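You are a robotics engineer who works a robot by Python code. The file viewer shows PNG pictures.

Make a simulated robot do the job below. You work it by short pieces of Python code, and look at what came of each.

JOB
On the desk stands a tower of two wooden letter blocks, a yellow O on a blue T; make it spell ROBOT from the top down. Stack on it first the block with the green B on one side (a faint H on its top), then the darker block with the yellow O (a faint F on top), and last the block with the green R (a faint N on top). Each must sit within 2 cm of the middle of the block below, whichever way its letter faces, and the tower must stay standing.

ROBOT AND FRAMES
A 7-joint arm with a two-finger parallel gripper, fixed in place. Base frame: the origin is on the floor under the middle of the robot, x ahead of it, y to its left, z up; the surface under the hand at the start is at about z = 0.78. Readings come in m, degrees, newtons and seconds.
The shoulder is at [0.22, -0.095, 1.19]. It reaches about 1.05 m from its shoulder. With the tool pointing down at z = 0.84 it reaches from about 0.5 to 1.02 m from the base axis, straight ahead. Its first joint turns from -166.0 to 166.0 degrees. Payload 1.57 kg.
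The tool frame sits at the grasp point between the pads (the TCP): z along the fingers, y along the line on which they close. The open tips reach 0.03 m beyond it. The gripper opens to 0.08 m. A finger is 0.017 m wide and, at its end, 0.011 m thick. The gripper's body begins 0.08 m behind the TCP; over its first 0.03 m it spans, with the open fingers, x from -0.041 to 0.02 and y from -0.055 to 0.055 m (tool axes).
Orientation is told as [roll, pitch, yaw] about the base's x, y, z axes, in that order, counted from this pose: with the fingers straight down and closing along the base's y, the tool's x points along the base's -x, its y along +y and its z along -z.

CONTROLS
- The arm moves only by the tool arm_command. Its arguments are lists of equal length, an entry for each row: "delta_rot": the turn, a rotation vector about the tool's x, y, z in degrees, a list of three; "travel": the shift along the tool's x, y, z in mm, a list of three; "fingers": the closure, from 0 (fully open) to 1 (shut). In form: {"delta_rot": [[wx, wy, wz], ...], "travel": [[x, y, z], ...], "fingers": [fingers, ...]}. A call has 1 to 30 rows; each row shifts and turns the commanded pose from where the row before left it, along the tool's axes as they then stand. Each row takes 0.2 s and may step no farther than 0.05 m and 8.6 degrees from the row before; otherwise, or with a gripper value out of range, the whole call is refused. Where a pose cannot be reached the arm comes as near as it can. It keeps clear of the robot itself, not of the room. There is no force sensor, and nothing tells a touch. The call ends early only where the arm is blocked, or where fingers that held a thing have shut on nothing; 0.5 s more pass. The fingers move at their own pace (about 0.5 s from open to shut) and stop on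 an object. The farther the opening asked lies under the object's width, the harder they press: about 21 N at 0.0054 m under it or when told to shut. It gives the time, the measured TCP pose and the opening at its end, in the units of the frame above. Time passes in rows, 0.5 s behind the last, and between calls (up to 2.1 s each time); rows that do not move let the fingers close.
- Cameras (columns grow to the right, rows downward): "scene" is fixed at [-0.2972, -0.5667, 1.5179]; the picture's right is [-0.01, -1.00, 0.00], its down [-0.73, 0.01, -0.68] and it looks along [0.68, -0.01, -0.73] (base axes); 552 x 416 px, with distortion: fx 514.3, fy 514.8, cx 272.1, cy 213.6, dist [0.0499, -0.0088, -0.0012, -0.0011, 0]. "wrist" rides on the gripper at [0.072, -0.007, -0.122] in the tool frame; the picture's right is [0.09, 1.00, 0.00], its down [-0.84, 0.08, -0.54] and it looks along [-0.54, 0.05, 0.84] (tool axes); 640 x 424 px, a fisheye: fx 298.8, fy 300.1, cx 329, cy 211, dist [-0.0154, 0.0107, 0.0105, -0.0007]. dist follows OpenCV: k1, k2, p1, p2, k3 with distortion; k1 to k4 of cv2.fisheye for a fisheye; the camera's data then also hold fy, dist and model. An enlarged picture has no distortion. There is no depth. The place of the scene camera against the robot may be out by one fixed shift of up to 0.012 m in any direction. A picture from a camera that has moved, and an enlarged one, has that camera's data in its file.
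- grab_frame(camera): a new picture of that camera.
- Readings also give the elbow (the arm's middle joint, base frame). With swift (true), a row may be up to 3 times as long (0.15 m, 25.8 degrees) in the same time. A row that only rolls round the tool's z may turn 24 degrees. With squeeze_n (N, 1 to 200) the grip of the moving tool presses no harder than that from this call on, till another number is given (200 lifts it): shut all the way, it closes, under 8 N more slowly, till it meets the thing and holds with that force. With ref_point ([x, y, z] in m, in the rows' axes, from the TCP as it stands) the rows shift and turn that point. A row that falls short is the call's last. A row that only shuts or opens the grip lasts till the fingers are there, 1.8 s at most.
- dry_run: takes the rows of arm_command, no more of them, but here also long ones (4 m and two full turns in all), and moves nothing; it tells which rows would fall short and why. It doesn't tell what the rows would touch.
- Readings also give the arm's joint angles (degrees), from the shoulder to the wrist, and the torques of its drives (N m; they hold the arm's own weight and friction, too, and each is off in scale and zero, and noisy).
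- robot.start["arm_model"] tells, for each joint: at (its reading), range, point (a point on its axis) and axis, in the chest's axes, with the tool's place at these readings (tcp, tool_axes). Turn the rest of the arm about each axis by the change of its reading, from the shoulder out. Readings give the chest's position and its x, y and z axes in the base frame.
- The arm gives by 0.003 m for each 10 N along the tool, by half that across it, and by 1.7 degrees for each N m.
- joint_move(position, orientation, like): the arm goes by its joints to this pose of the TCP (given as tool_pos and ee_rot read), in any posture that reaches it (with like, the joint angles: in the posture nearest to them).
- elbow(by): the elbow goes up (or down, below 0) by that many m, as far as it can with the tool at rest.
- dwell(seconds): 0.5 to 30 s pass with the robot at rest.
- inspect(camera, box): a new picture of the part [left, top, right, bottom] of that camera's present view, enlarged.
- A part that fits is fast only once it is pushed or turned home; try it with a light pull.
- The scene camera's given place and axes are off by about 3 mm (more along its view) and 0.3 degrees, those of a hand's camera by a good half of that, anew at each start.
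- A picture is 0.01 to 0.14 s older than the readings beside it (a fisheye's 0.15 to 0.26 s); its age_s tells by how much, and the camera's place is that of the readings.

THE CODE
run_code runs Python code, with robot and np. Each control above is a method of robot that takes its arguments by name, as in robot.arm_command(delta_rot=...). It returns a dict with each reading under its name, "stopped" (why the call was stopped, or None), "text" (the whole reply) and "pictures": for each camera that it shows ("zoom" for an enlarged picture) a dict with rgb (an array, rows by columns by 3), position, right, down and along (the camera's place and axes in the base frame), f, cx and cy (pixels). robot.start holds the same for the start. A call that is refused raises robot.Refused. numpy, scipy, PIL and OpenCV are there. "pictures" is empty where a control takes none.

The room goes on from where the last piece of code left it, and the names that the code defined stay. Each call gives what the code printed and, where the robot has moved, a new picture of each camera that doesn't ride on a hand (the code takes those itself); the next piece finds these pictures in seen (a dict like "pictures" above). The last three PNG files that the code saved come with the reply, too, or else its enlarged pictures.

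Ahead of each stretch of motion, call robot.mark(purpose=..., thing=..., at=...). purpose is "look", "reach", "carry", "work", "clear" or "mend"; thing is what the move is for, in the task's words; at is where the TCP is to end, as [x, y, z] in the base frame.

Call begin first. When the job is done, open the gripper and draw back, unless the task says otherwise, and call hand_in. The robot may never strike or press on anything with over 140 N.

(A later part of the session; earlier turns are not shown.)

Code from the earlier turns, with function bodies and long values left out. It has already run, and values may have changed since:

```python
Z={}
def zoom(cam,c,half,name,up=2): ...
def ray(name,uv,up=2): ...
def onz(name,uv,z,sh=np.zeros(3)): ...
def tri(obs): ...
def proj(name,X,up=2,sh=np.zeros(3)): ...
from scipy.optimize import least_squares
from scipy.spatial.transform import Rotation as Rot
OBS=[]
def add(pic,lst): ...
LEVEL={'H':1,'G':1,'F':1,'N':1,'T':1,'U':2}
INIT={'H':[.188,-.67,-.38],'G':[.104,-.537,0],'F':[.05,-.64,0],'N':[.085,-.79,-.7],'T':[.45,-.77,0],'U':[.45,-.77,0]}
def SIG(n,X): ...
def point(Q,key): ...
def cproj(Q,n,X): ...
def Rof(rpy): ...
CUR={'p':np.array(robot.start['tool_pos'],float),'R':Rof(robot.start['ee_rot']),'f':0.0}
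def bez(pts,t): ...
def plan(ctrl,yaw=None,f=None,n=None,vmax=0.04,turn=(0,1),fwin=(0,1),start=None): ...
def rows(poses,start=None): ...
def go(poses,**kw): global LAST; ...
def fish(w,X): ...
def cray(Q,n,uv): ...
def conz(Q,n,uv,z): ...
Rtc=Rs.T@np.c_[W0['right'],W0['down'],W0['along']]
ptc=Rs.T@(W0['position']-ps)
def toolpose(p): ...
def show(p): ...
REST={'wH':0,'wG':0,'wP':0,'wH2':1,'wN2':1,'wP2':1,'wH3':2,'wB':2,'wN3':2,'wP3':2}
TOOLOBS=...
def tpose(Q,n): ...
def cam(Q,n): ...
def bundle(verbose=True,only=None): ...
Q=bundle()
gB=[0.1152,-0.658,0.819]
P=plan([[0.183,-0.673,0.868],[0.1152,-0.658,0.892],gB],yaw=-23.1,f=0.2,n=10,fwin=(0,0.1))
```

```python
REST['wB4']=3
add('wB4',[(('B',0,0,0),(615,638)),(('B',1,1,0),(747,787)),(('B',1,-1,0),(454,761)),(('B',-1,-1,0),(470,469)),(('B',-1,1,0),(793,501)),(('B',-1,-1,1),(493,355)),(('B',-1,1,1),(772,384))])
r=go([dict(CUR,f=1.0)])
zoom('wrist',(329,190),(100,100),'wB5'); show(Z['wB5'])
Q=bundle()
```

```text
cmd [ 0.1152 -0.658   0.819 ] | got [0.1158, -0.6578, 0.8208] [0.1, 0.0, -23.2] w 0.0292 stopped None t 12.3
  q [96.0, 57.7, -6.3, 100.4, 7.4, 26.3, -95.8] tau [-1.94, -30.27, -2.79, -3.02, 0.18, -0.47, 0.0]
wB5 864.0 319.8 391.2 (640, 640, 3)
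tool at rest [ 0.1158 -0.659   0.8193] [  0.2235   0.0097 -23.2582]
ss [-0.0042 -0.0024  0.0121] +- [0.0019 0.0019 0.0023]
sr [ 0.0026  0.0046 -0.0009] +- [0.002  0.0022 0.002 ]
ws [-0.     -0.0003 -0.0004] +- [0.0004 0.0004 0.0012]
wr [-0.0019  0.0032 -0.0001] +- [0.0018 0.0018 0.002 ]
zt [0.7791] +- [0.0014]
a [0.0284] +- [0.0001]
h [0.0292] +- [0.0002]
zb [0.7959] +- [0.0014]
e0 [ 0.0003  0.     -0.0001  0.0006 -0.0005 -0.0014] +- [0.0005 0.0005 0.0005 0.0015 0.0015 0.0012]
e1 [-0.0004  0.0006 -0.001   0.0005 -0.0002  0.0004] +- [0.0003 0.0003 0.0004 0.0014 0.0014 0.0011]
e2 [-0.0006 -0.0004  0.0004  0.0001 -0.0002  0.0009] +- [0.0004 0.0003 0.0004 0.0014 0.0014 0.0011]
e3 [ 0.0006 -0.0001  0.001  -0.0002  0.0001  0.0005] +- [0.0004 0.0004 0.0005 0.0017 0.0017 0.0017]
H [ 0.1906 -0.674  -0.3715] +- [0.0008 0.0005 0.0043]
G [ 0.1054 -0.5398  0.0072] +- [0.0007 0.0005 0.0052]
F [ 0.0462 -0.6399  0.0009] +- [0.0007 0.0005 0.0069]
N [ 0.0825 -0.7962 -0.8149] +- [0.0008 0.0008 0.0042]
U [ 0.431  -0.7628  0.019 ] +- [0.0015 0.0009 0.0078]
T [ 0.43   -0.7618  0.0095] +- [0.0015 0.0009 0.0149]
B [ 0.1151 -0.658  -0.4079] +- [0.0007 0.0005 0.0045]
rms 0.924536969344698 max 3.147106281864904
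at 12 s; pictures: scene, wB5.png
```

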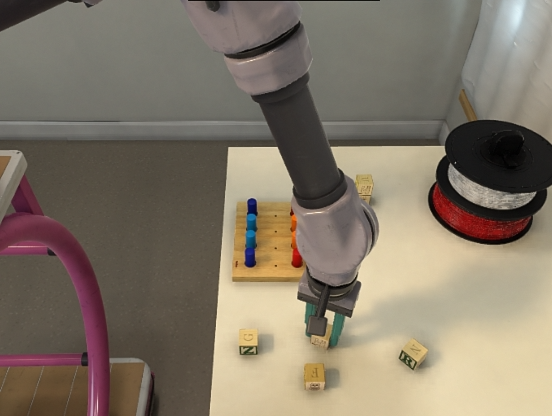

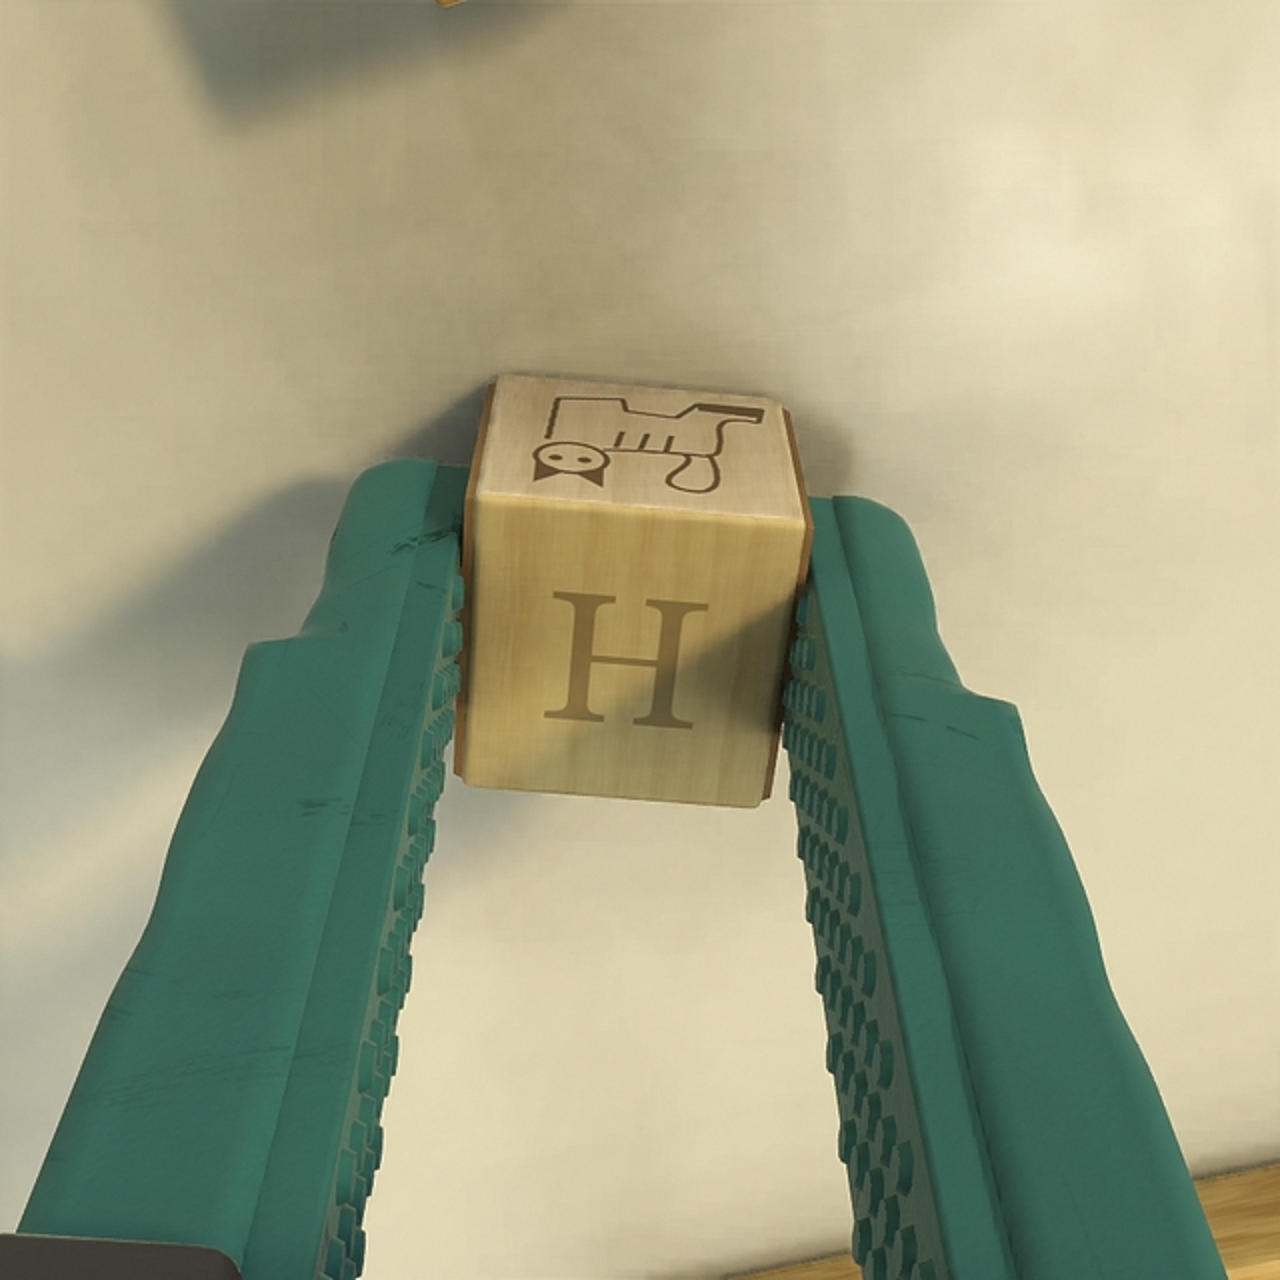

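```python
robot.mark(purpose='carry',thing='block with the green B',at=[0.430,-0.7623,0.8775])
P=plan([[0.115,-0.66,0.95],[0.40,-0.76,0.975],[0.4295,-0.7623,0.903]],yaw=1.0,n=15,turn=(.15,.85))
print(np.array([q['p'] for q in P]))
r=go(P)
zoom('wrist',(329,160),(80,80),'wT6'); show(Z['wT6'])
zoom('scene',(366,180),(44,33),'sT6')
```

```text
[[ 0.1153 -0.6581  0.8241]
 [ 0.1173 -0.659   0.8382]
 [ 0.125  -0.662   0.8588]
 [ 0.1413 -0.6681  0.8813]
 [ 0.1662 -0.677   0.9017]
 [ 0.1975 -0.688   0.9183]
 [ 0.2326 -0.7002  0.9306]
 [ 0.2696 -0.7129  0.9385]
 [ 0.3066 -0.7254  0.9423]
 [ 0.3418 -0.7369  0.9419]
 [ 0.3735 -0.7471  0.9376]
 [ 0.3996 -0.755   0.9294]
 [ 0.418  -0.76    0.9182]
 [ 0.4272 -0.762   0.9075]
 [ 0.4295 -0.7623  0.903 ]]
cmd [ 0.4295 -0.7623  0.903 ] | got [0.4299, -0.7622, 0.9061] [-0.3, 0.1, 1.2] w 0.0292 stopped None t 15.6
  q [68.9, 59.4, -6.4, 75.9, -6.1, 52.0, -92.5] tau [-1.76, -33.96, -2.37, -5.74, 0.32, -0.63, -0.01]
wT6 1085.2 319.8 526.6 (640, 640, 3)
tool at rest [ 0.4299 -0.7616  0.904 ] [-0.3558  0.027   0.9434]
sT6 3235.8 -313.6 419.1 (417, 552, 3)
at 16 s; pictures: scene, wT6.png, sT6.png
```

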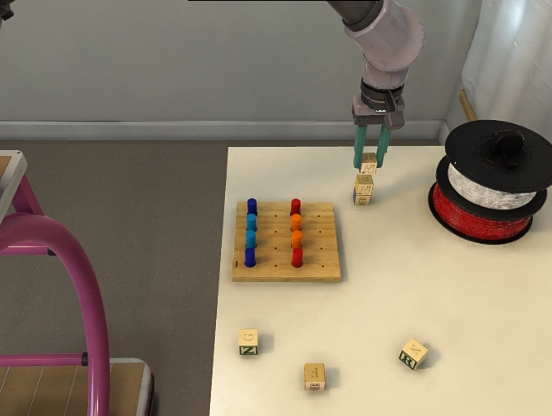

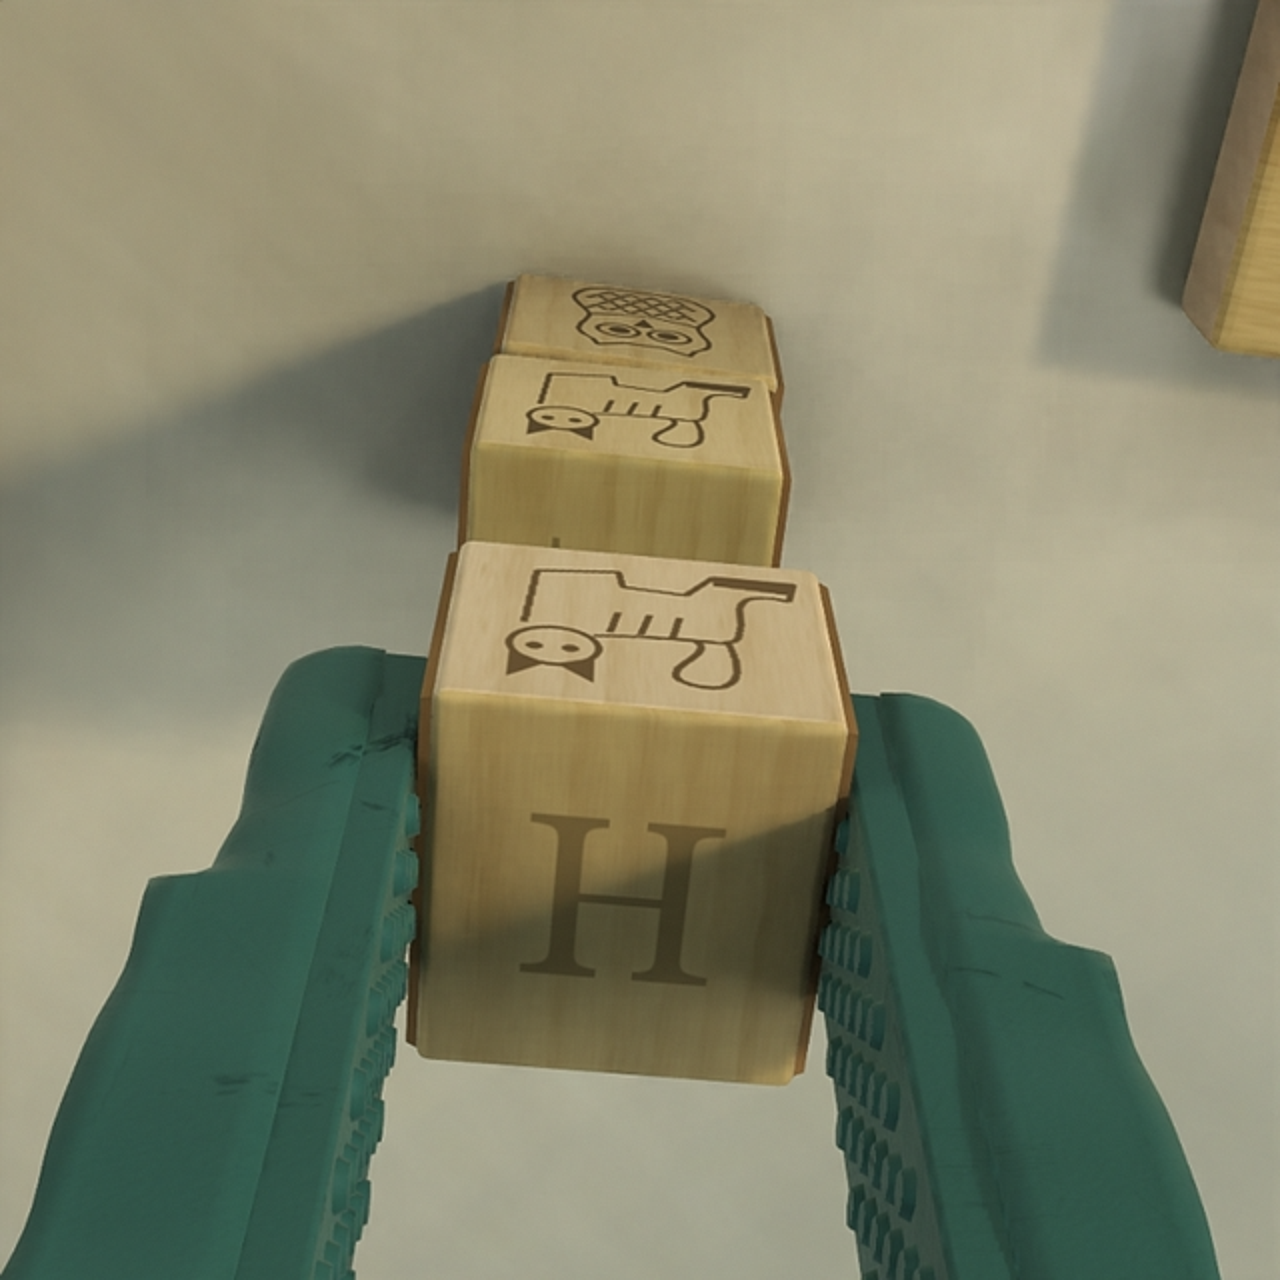

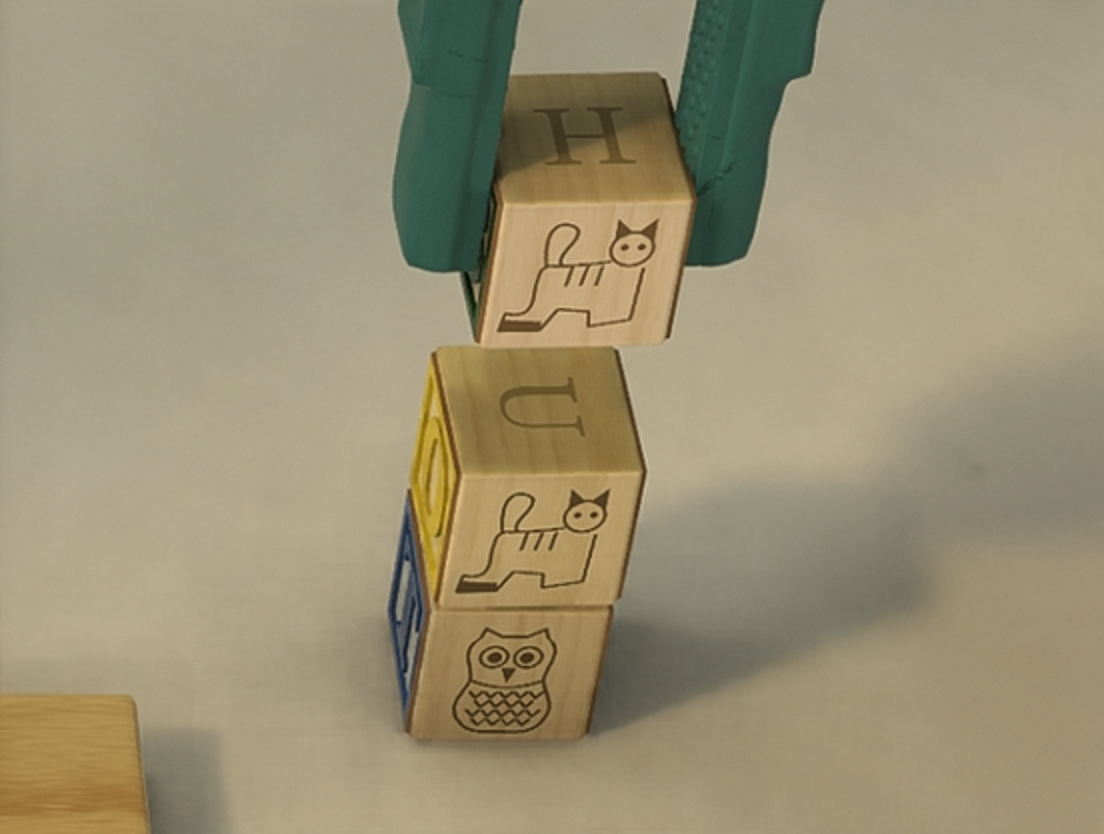

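```python
def point(Q,key):
    if key[0]=='hole': return np.r_[Q[key[1]],Q['zb']]
    if key[0]=='free': return Q[key[1]]
    b=Q[key[0]]; c,s=np.cos(b[2]),np.sin(b[2]); a=Q['a'][0]/2
    z=(b[3]+Q['h'][0]*(1-key[3])) if len(b)>3 else Q['zt'][0]+Q['h'][0]*(LEVEL[key[0]]-key[3])
    return np.array([b[0]+a*(c*key[1]-s*key[2]),b[1]+a*(s*key[1]+c*key[2]),z])
REST['wT6']=4; INIT['Bh']=[.43,-.762,0,.864]
add('wT6',[(('T',-1,-1,1),(518,274)),(('T',-1,1,1),(762,304)),(('T',-1,1,0),(777,381)),(('U',-1,-1,1),(492,354)),(('U',-1,1,1),(767,383)),(('U',-1,-1,0),(472,443)),(('U',-1,1,0),(782,474)),
 (('Bh',-1,-1,1),(461,541)),(('Bh',-1,1,1),(817,572)),(('Bh',-1,-1,0),(435,690)),(('Bh',-1,1,0),(847,726)),(('Bh',1,-1,0),(419,1056)),(('Bh',1,1,0),(792,1086)),(('Bh',0,0,0),(619,900))])
add('sT6',[(('Bh',0,0,0),(584,135)),(('Bh',1,-1,0),(661,71)),(('Bh',-1,-1,0),(692,198)),(('Bh',-1,1,0),(503,202)),(('Bh',-1,-1,1),(665,343)),(('Bh',-1,1,1),(481,347)),
 (('U',1,1,0),(437,348)),(('U',1,-1,0),(615,345)),(('U',-1,-1,0),(643,472)),(('U',-1,1,0),(460,476)),(('U',-1,-1,1),(617,603)),(('U',-1,1,1),(439,606)),(('T',-1,-1,1),(585,738)),(('T',-1,1,1),(410,739))])
Q=bundle()
print('gap',Q['Bh'][3]-Q['zt'][0]-2*Q['h'][0],'offset',Q['U'][:3]-Q['Bh'][:3],Q['T'][:3]-Q['Bh'][:3], tpose(Q,'wT6')[0])
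```

```text
ss [-0.005  -0.0024  0.0123] +- [0.0014 0.0016 0.0021]
sr [ 0.0032  0.0046 -0.0005] +- [0.0018 0.0018 0.0015]
ws [-0.0001 -0.0003 -0.0006] +- [0.0004 0.0004 0.0012]
wr [-0.002   0.0037  0.0004] +- [0.0016 0.0016 0.0017]
zt [0.7788] +- [0.0012]
a [0.0284] +- [0.0001]
h [0.0293] +- [0.0001]
zb [0.7957] +- [0.0013]
e0 [ 0.0003 -0.     -0.0002  0.0005 -0.0008 -0.0015] +- [0.0004 0.0004 0.0005 0.0015 0.0015 0.0012]
e1 [-0.0003  0.0005 -0.0012  0.0004 -0.0002  0.0003] +- [0.0003 0.0003 0.0003 0.0014 0.0014 0.0011]
e2 [-0.0006 -0.0005  0.0001 -0.     -0.0002  0.0008] +- [0.0003 0.0003 0.0004 0.0014 0.0014 0.0011]
e3 [ 0.0005 -0.0001  0.0007 -0.0002  0.0001  0.0005] +- [0.0004 0.0004 0.0005 0.0017 0.0017 0.0017]
e4 [-0.0002  0.0001  0.0008  0.0005  0.0004  0.0003] +- [0.0005 0.0005 0.0005 0.0015 0.0016 0.0017]
H [ 0.1907 -0.674  -0.372 ] +- [0.0007 0.0004 0.0041]
G [ 0.1054 -0.5397  0.0069] +- [0.0007 0.0005 0.005 ]
F [ 0.0462 -0.6399  0.0005] +- [0.0007 0.0005 0.0068]
N [ 0.0824 -0.7963 -0.8152] +- [0.0007 0.0006 0.0039]
U [ 0.4313 -0.763   0.0146] +- [0.0009 0.0006 0.005 ]
T [ 0.4305 -0.7623 -0.0029] +- [0.0009 0.0006 0.0089]
B [ 0.1151 -0.658  -0.4083] +- [0.0006 0.0005 0.0043]
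Bh [ 0.4303 -0.7617  0.0246  0.8649] +- [0.0009 0.0006 0.0057 0.0012]
rms 0.9093411088836921 max 3.165047512380755
gap 0.027549017744640816 offset [ 0.001  -0.0013 -0.0099] [ 0.0002 -0.0006 -0.0274] [ 0.4297 -0.7615  0.9048]
at 16 s; pictures: none, as the robot has not moved
```

```python
P=plan([[0.4303,-0.763,0.89],[0.4303,-0.763,0.8765]],yaw=0.4,n=5)
r=go(P)
zoom('wrist',(329,160),(80,80),'wT7'); show(Z['wT7'])
zoom('scene',(366,180),(44,33),'sT7')
```

```text
cmd [ 0.4303 -0.763   0.8765] | got [0.4288, -0.7627, 0.88] [-0.2, 0.1, 0.7] w 0.0292 stopped None t 16.9
  q [69.1, 62.0, -6.1, 74.8, -5.4, 50.4, -91.6] tau [-2.41, -31.58, -2.29, -4.79, 0.3, -0.62, 0.0]
wT7 1085.2 319.8 526.6 (640, 640, 3)
tool at rest [ 0.43   -0.7641  0.8782] [-0.1789 -0.1219  0.449 ]
sT7 3235.8 -313.6 419.1 (417, 552, 3)
at 17 s; pictures: scene, wT7.png, sT7.png
```

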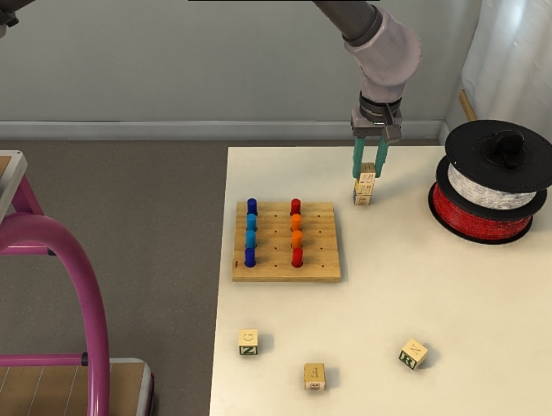

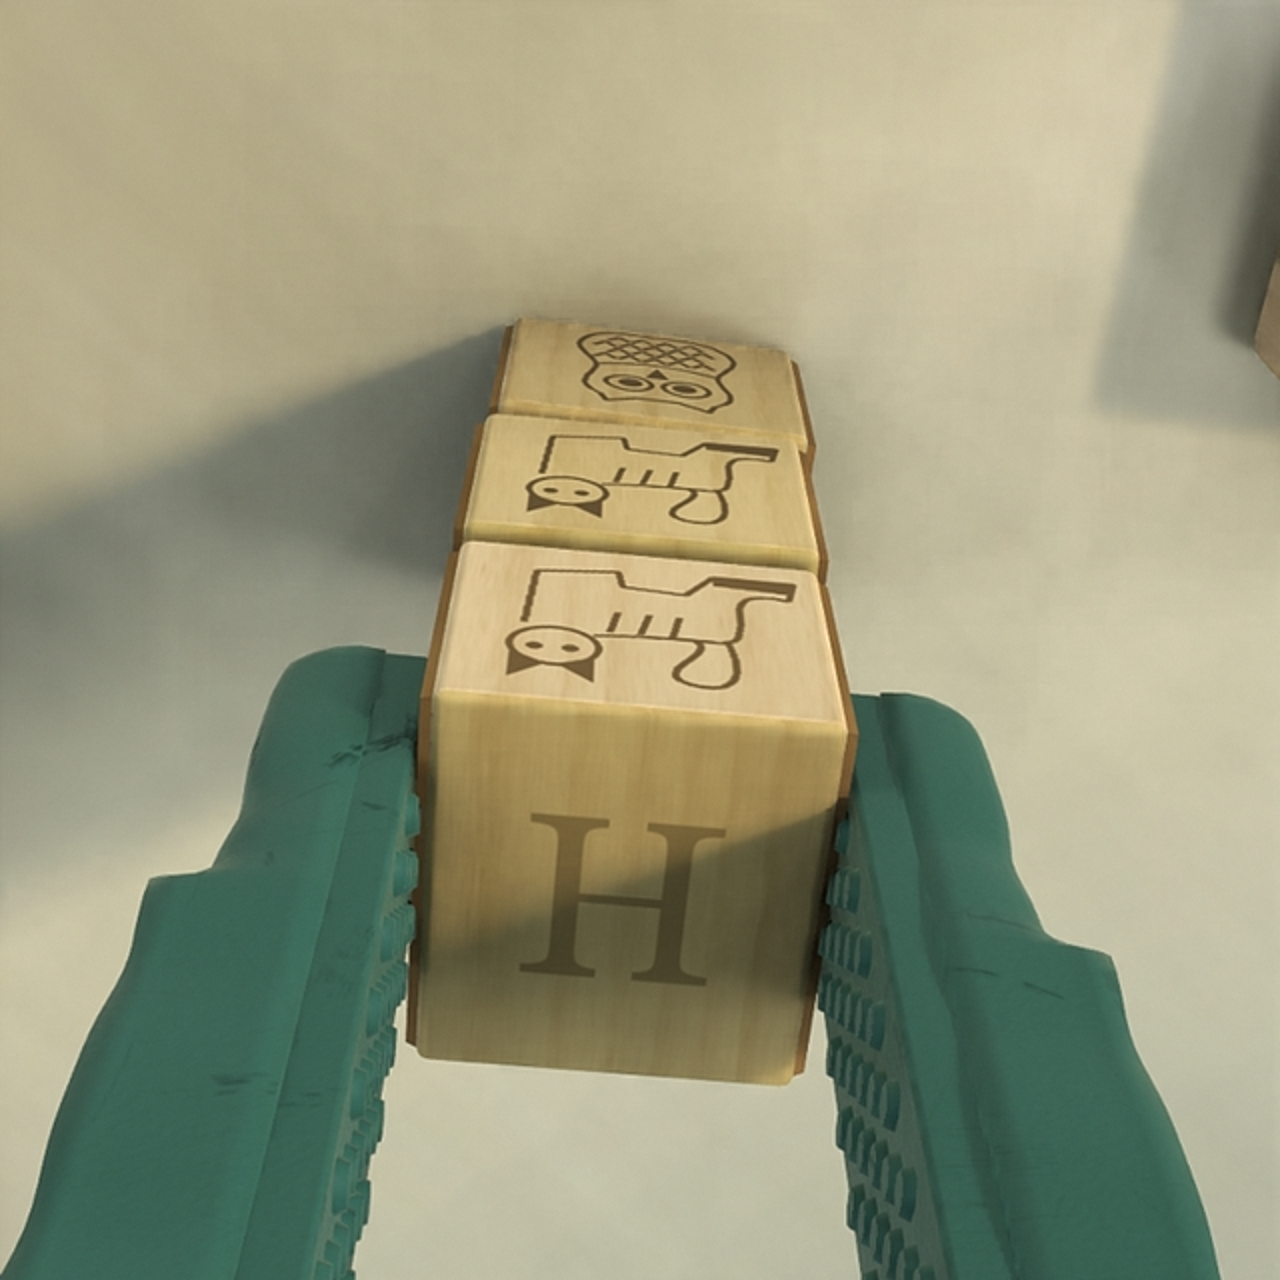

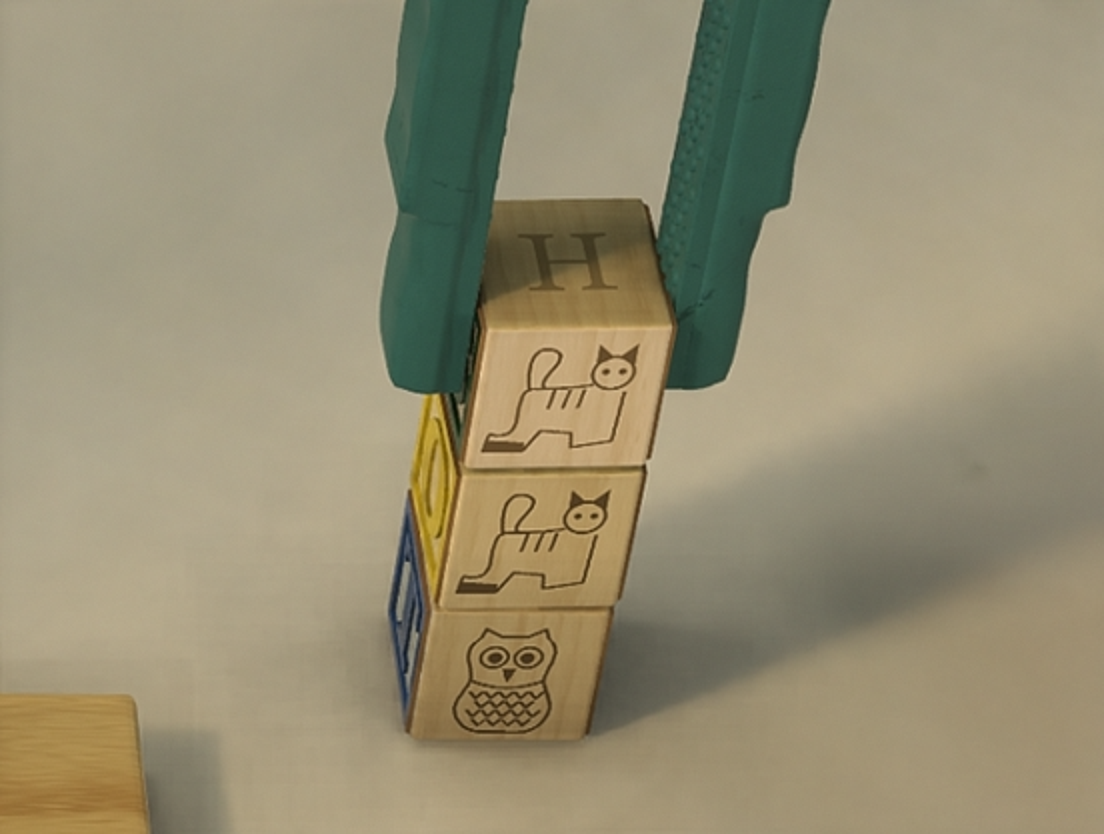

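```python
zoom('wrist',(329,160),(80,80),'wT7'); show(Z['wT7'])
zoom('scene',(366,180),(30,22),'sT7')
zoom('scene',(315,376),(36,27),'sF2')
```

```text
wT7 1085.2 319.8 526.6 (640, 640, 3)
tool at rest [ 0.43   -0.7641  0.8782] [-0.1789 -0.1219  0.449 ]
sT7 4746.1 -588.8 517.5 (417, 552, 3)
sF2 3956.8 -53.2 -1034.5 (417, 552, 3)
at 17 s; pictures: wT7.png, sT7.png, sF2.png
```

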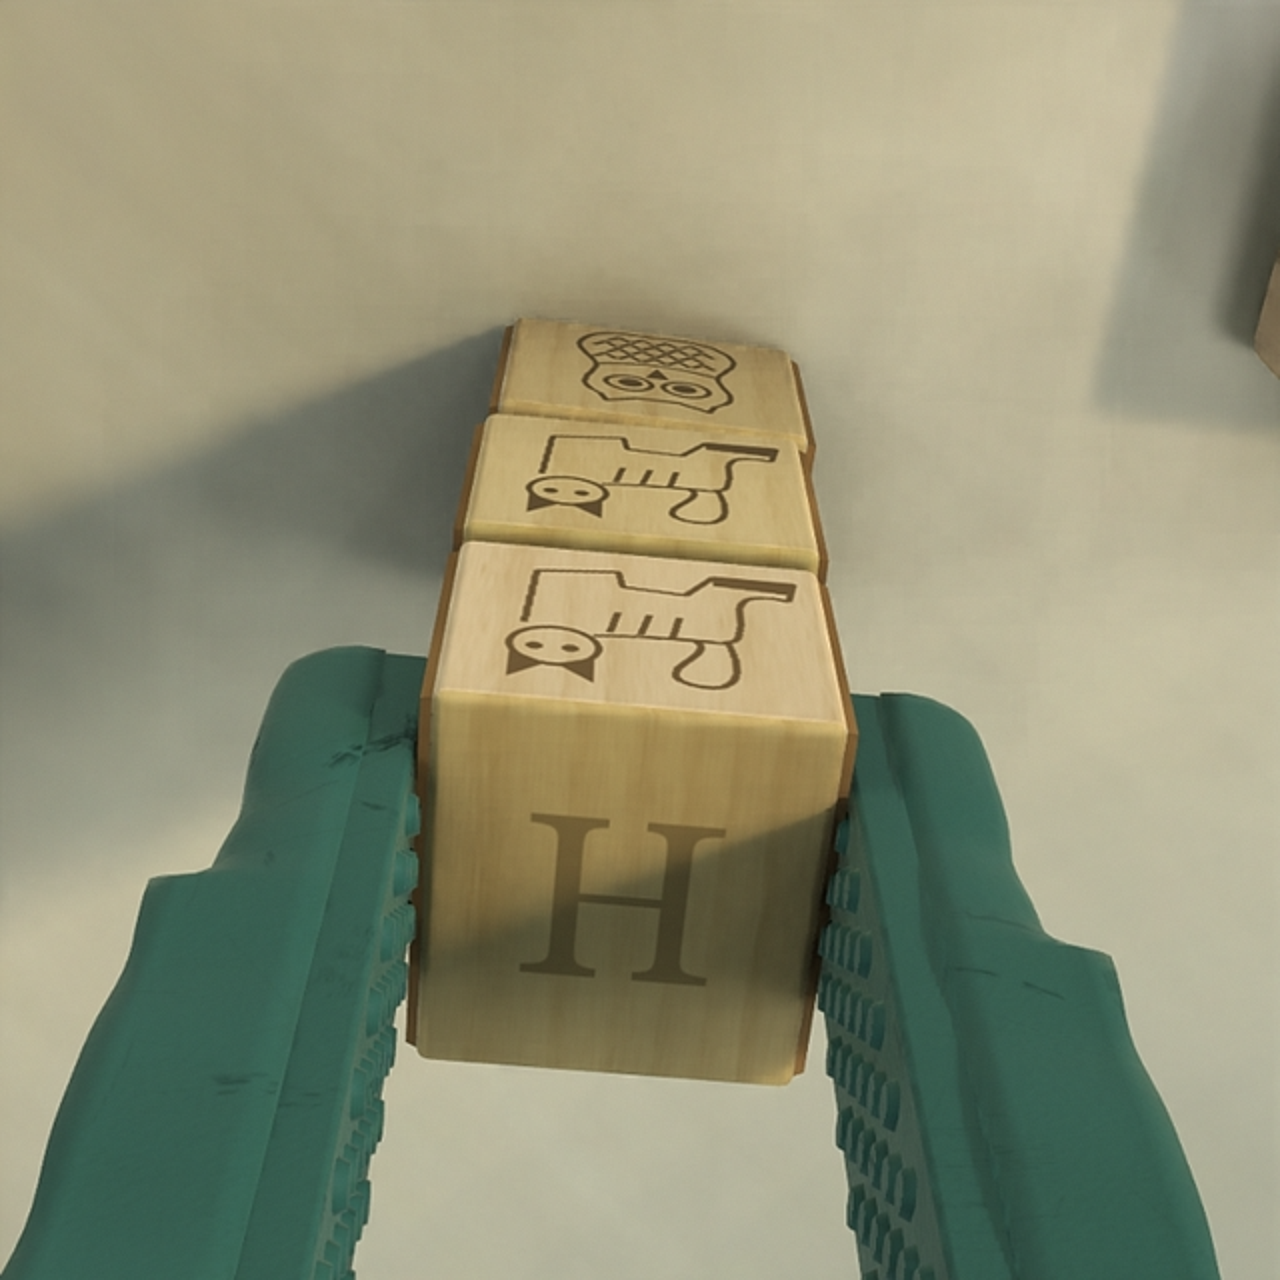

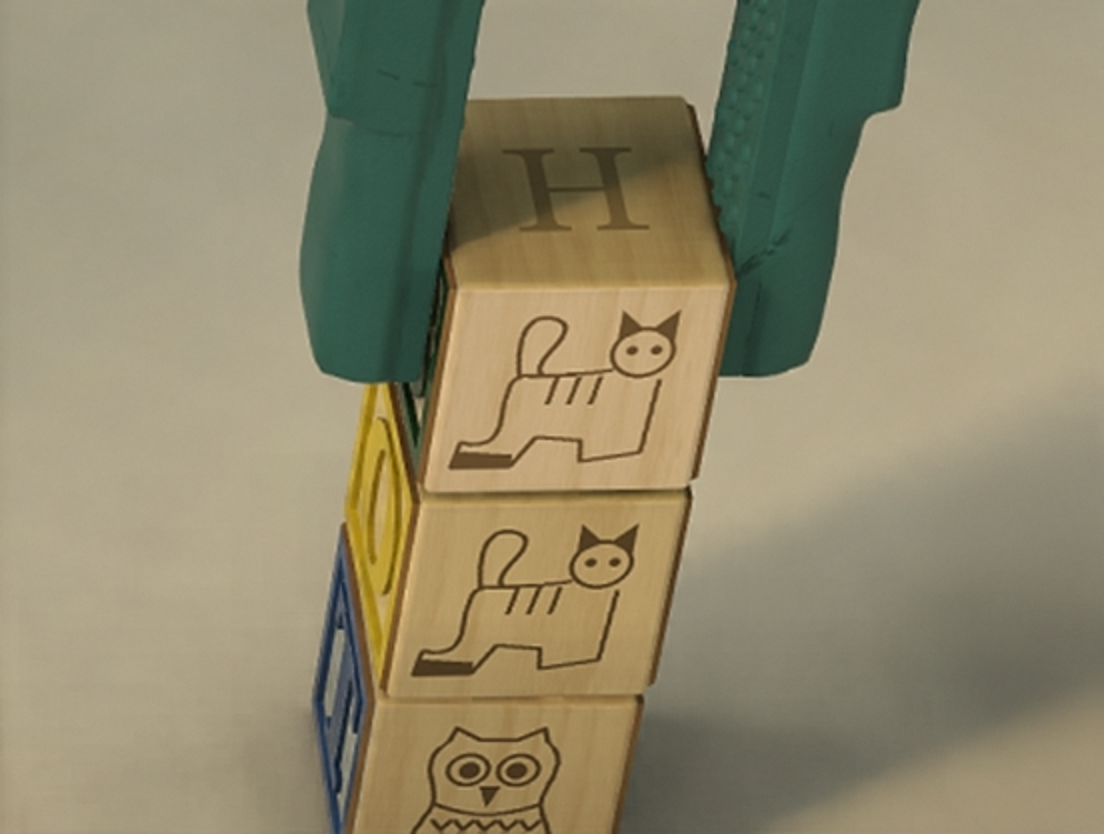

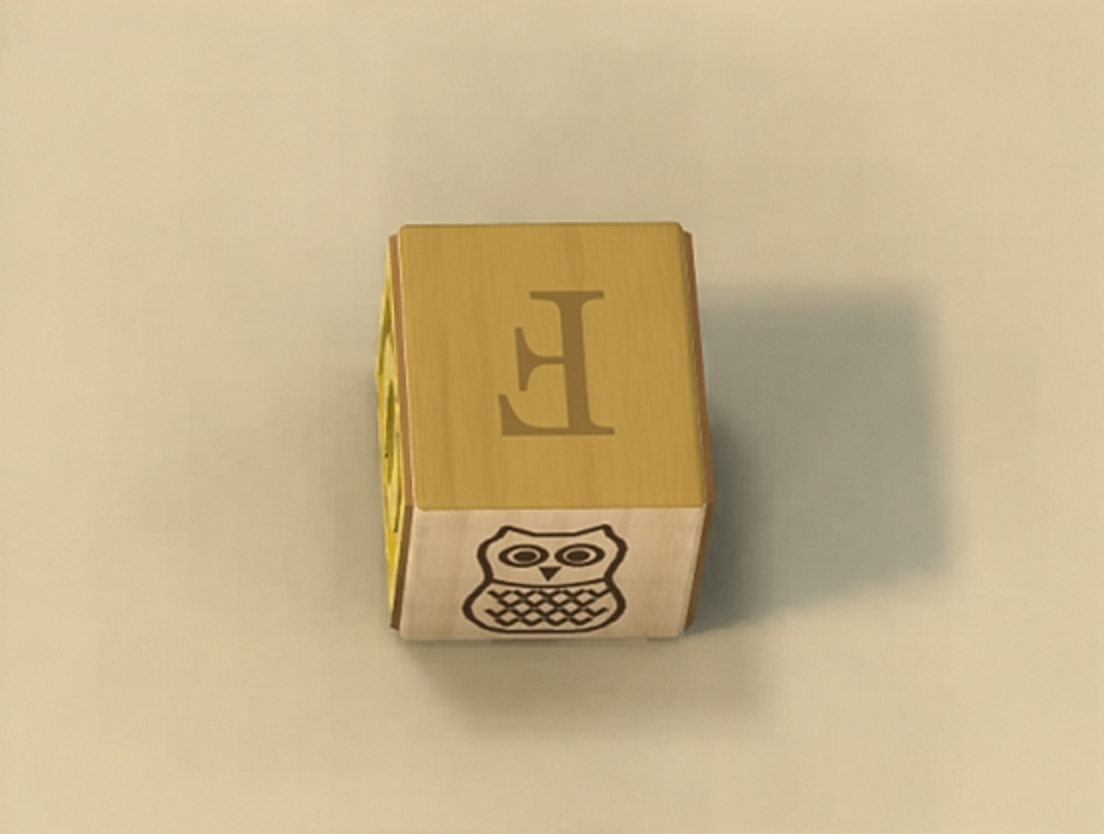

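```python
robot.mark(purpose='clear',thing='block with the green B',at=[0.4303,-0.763,0.8758])
a=dict(CUR,p=CUR['p']+[0,0,-0.0007])
r=go([a,dict(a,f=0.2)])
zoom('scene',(366,180),(44,33),'sT8')
assert r['width']>0.055
gF=[0.046,-0.6399,0.8185]
robot.mark(purpose='reach',thing='darker block with the yellow O',at=gF)
P=plan([[0.4303,-0.763,1.0],[0.046,-0.665,0.98],[0.046,-0.6399,0.93],gF],yaw=0.0,n=18)
print(np.array([q['p'] for q in P]))
r=go(P)
zoom('wrist',(329,190),(100,100),'wF9'); show(Z['wF9'])
zoom('scene',(366,180),(44,33),'sT9')
```

```text
cmd [ 0.4303 -0.763   0.8758] | got [0.4304, -0.7638, 0.8778] [-0.3, 0.0, 0.2] w 0.0638 stopped None t 17.9
  q [68.9, 62.2, -6.3, 74.7, -5.2, 50.2, -91.0] tau [-2.26, -33.61, -2.79, -5.8, 0.17, -0.53, 0.01]
sT8 3235.8 -313.6 419.1 (417, 552, 3)
[[ 0.4301 -0.7629  0.8805]
 [ 0.4272 -0.7622  0.8934]
 [ 0.4164 -0.7594  0.911 ]
 [ 0.3958 -0.754   0.928 ]
 [ 0.3671 -0.7463  0.9417]
 [ 0.3327 -0.7369  0.9518]
 [ 0.2944 -0.7262  0.9584]
 [ 0.2537 -0.7145  0.9614]
 [ 0.2119 -0.7021  0.961 ]
 [ 0.1705 -0.6892  0.9566]
 [ 0.1311 -0.6762  0.9478]
 [ 0.0957 -0.6637  0.9332]
 [ 0.0681 -0.6526  0.9114]
 [ 0.0525 -0.645   0.8839]
 [ 0.0472 -0.6414  0.8573]
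 [ 0.0461 -0.6402  0.8365]
 [ 0.046  -0.6399  0.8232]
 [ 0.046  -0.6399  0.8185]]
cmd [ 0.046  -0.6399  0.8185] | got [0.0443, -0.6395, 0.8203] [-0.2, 0.0, 0.2] w 0.0638 stopped None t 21.8
  q [106.6, 57.4, -1.9, 100.8, -1.7, 24.9, -118.4] tau [-1.33, -29.47, -1.53, -2.8, 0.35, -0.61, -0.02]
wF9 864.0 319.8 391.2 (640, 640, 3)
tool at rest [ 0.0459 -0.6388  0.8191] [-0.1606  0.0626  0.0163]
sT9 3235.8 -313.6 419.1 (417, 552, 3)
at 22 s; pictures: scene, sT8.png, wF9.png, sT9.png
```

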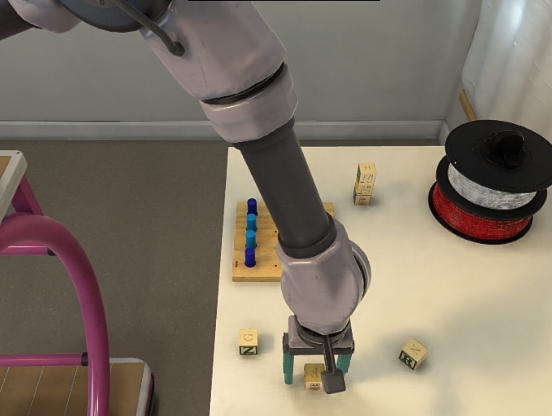

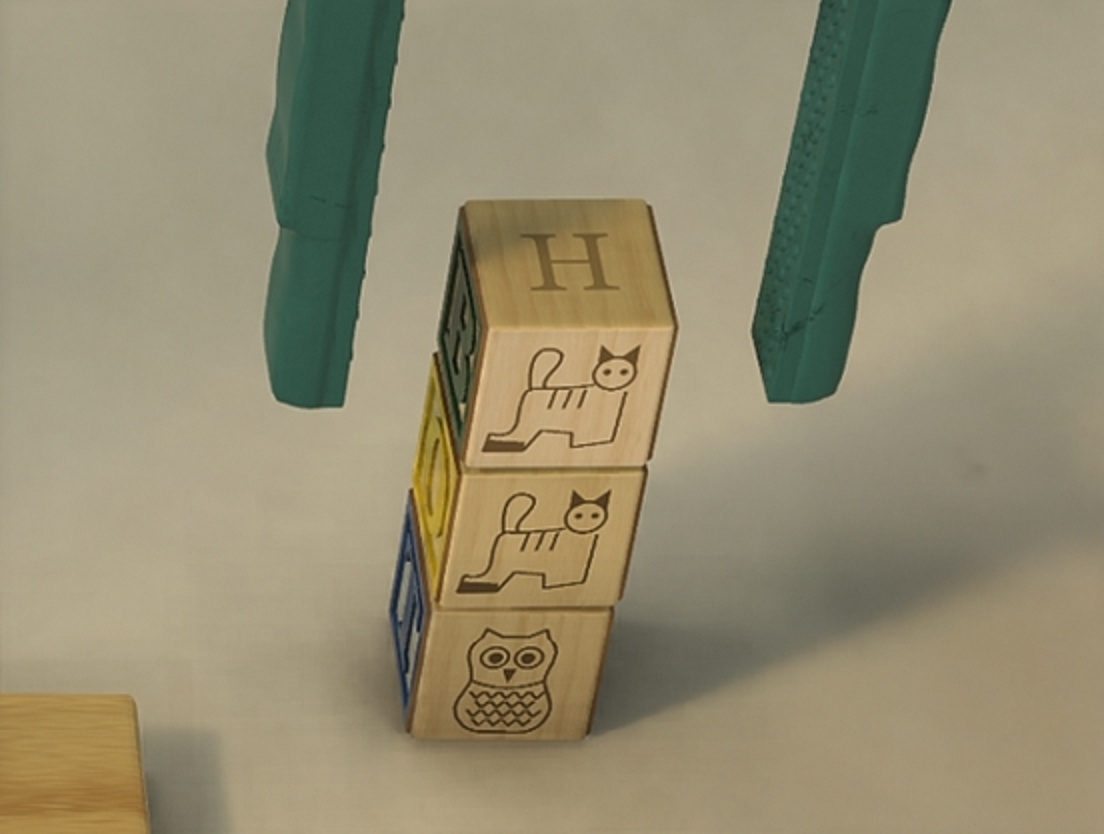

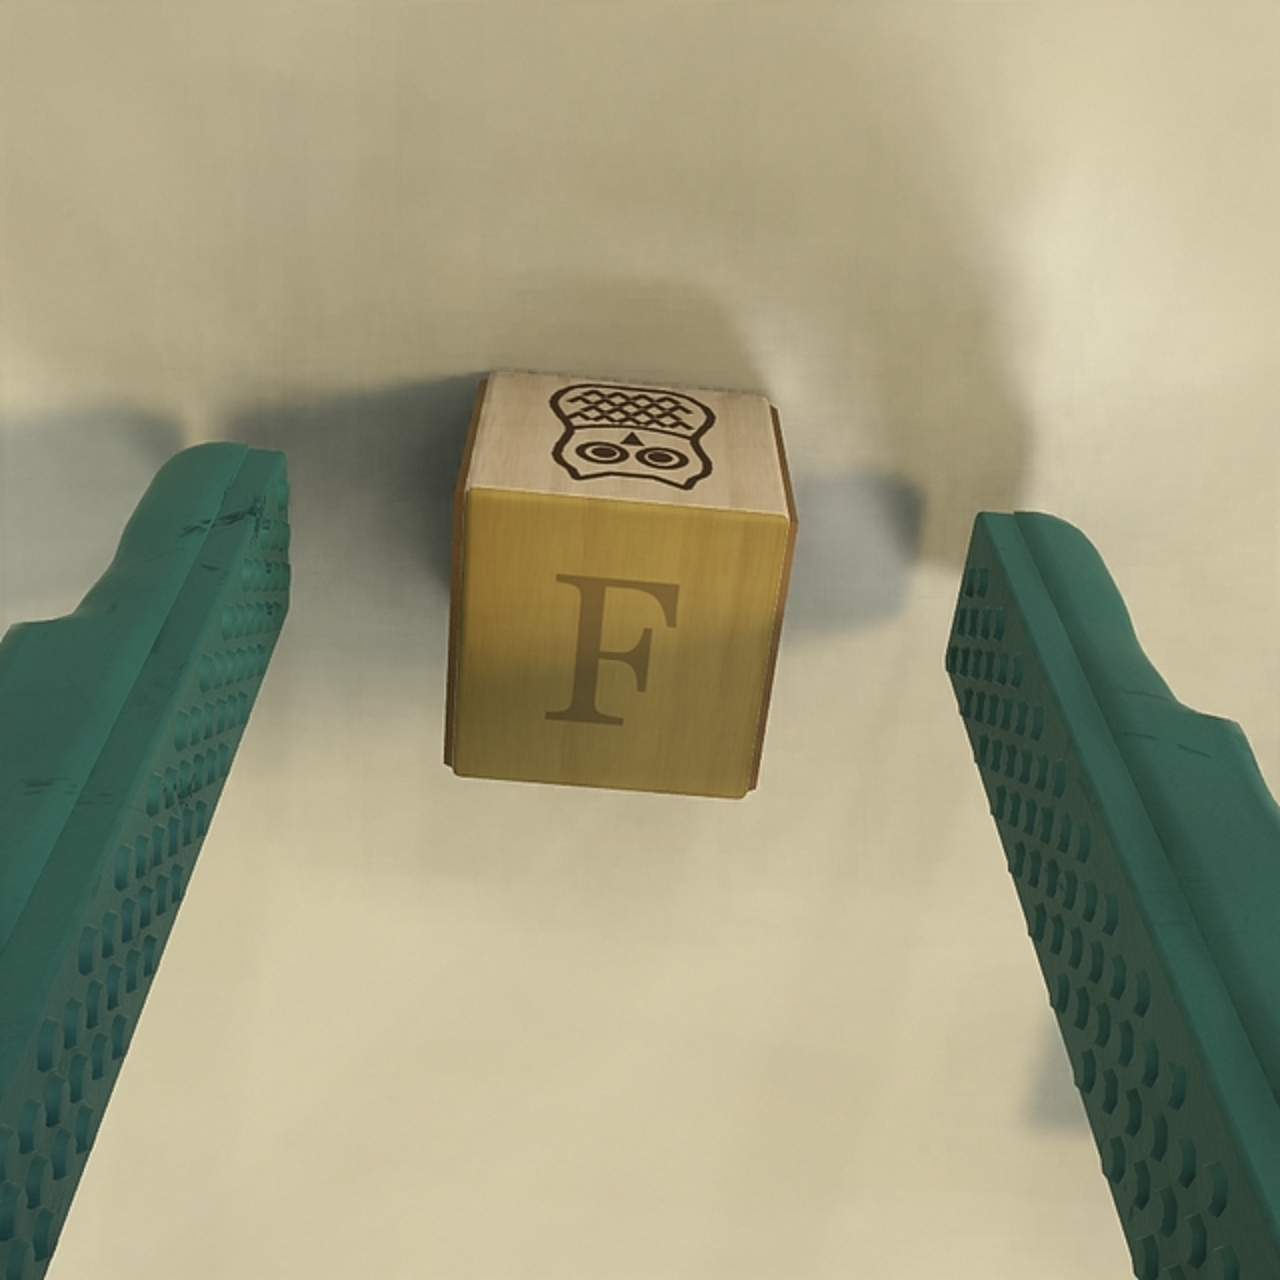

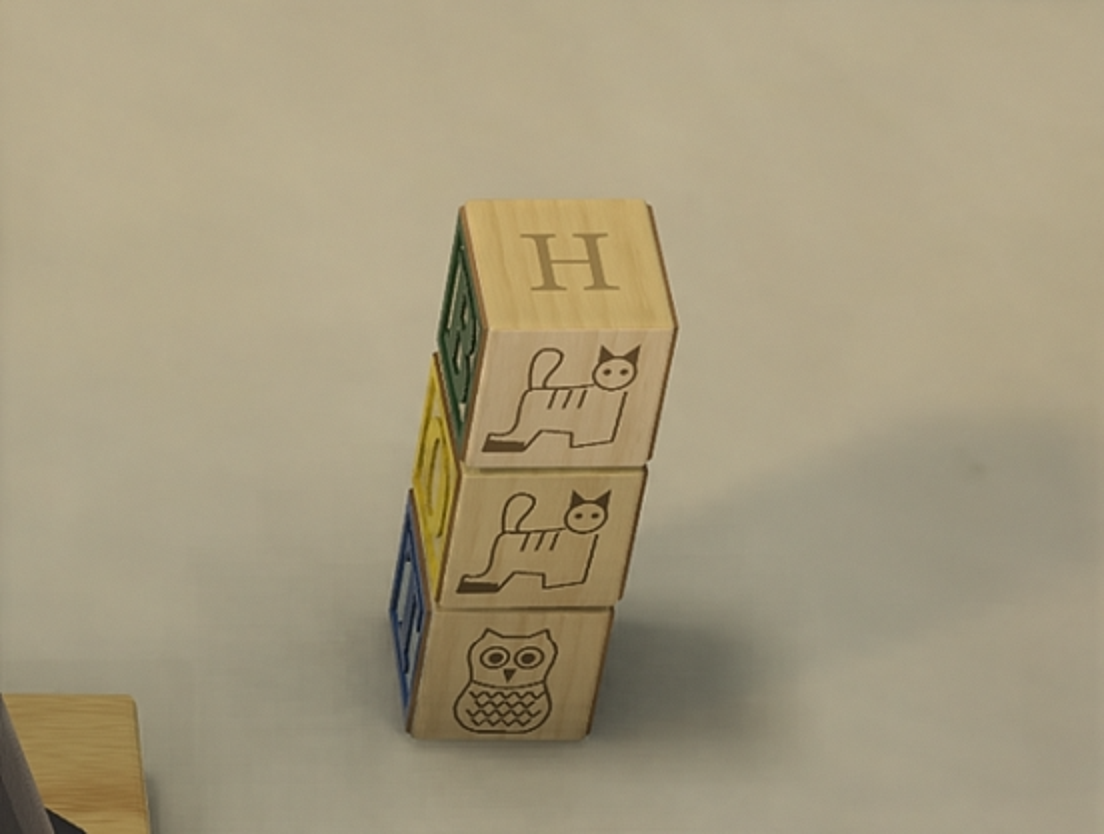

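```python
r=go([dict(CUR,f=1.0)])
zoom('wrist',(329,190),(100,100),'wF10'); show(Z['wF10'])
assert 0.026<r['width']<0.033
robot.mark(purpose='carry',thing='darker block with the yellow O',at=[0.4300,-0.7628,0.906])
P=plan([[0.046,-0.642,0.95],[0.40,-0.76,1.01],[0.4298,-0.7626,0.965],[0.4298,-0.7626,0.922]],yaw=0.4,n=18)
print(np.array([q['p'] for q in P])[-7:])
r=go(P)
zoom('wrist',(329,160),(80,80),'wT11'); show(Z['wT11'])
zoom('scene',(368,172),(50,38),'sT11')
```

```text
cmd [ 0.046  -0.6399  0.8185] | got [0.0442, -0.638, 0.8202] [-0.3, 0.3, 0.2] w 0.0291 stopped None t 24.7
  q [106.5, 57.4, -2.0, 100.9, -1.8, 24.7, -118.2] tau [-2.41, -29.06, -1.95, -2.86, 0.19, -0.44, -0.02]
wF10 864.0 319.8 391.2 (640, 640, 3)
tool at rest [ 0.0451 -0.6397  0.8185] [-0.2849  0.2427  0.0591]
[[ 0.3322 -0.7343  0.9688]
 [ 0.3649 -0.7444  0.9682]
 [ 0.3935 -0.7529  0.9633]
 [ 0.4156 -0.7591  0.9531]
 [ 0.4272 -0.7621  0.9383]
 [ 0.4297 -0.7626  0.9263]
 [ 0.4298 -0.7626  0.922 ]]
cmd [ 0.4298 -0.7626  0.922 ] | got [0.4294, -0.7619, 0.9228] [-0.1, -0.2, 0.1] w 0.0291 stopped None t 28.7
  q [68.8, 57.9, -6.5, 76.0, -6.4, 53.9, -92.0] tau [-1.5, -33.16, -2.52, -5.91, 0.25, -0.6, -0.05]
wT11 1085.2 319.8 526.6 (640, 640, 3)
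tool at rest [ 0.4302 -0.7625  0.9223] [-0.2017 -0.1528  0.046 ]
sT11 2830.5 -250.5 436.8 (417, 552, 3)
at 29 s; pictures: scene, wF10.png, wT11.png, sT11.png
```

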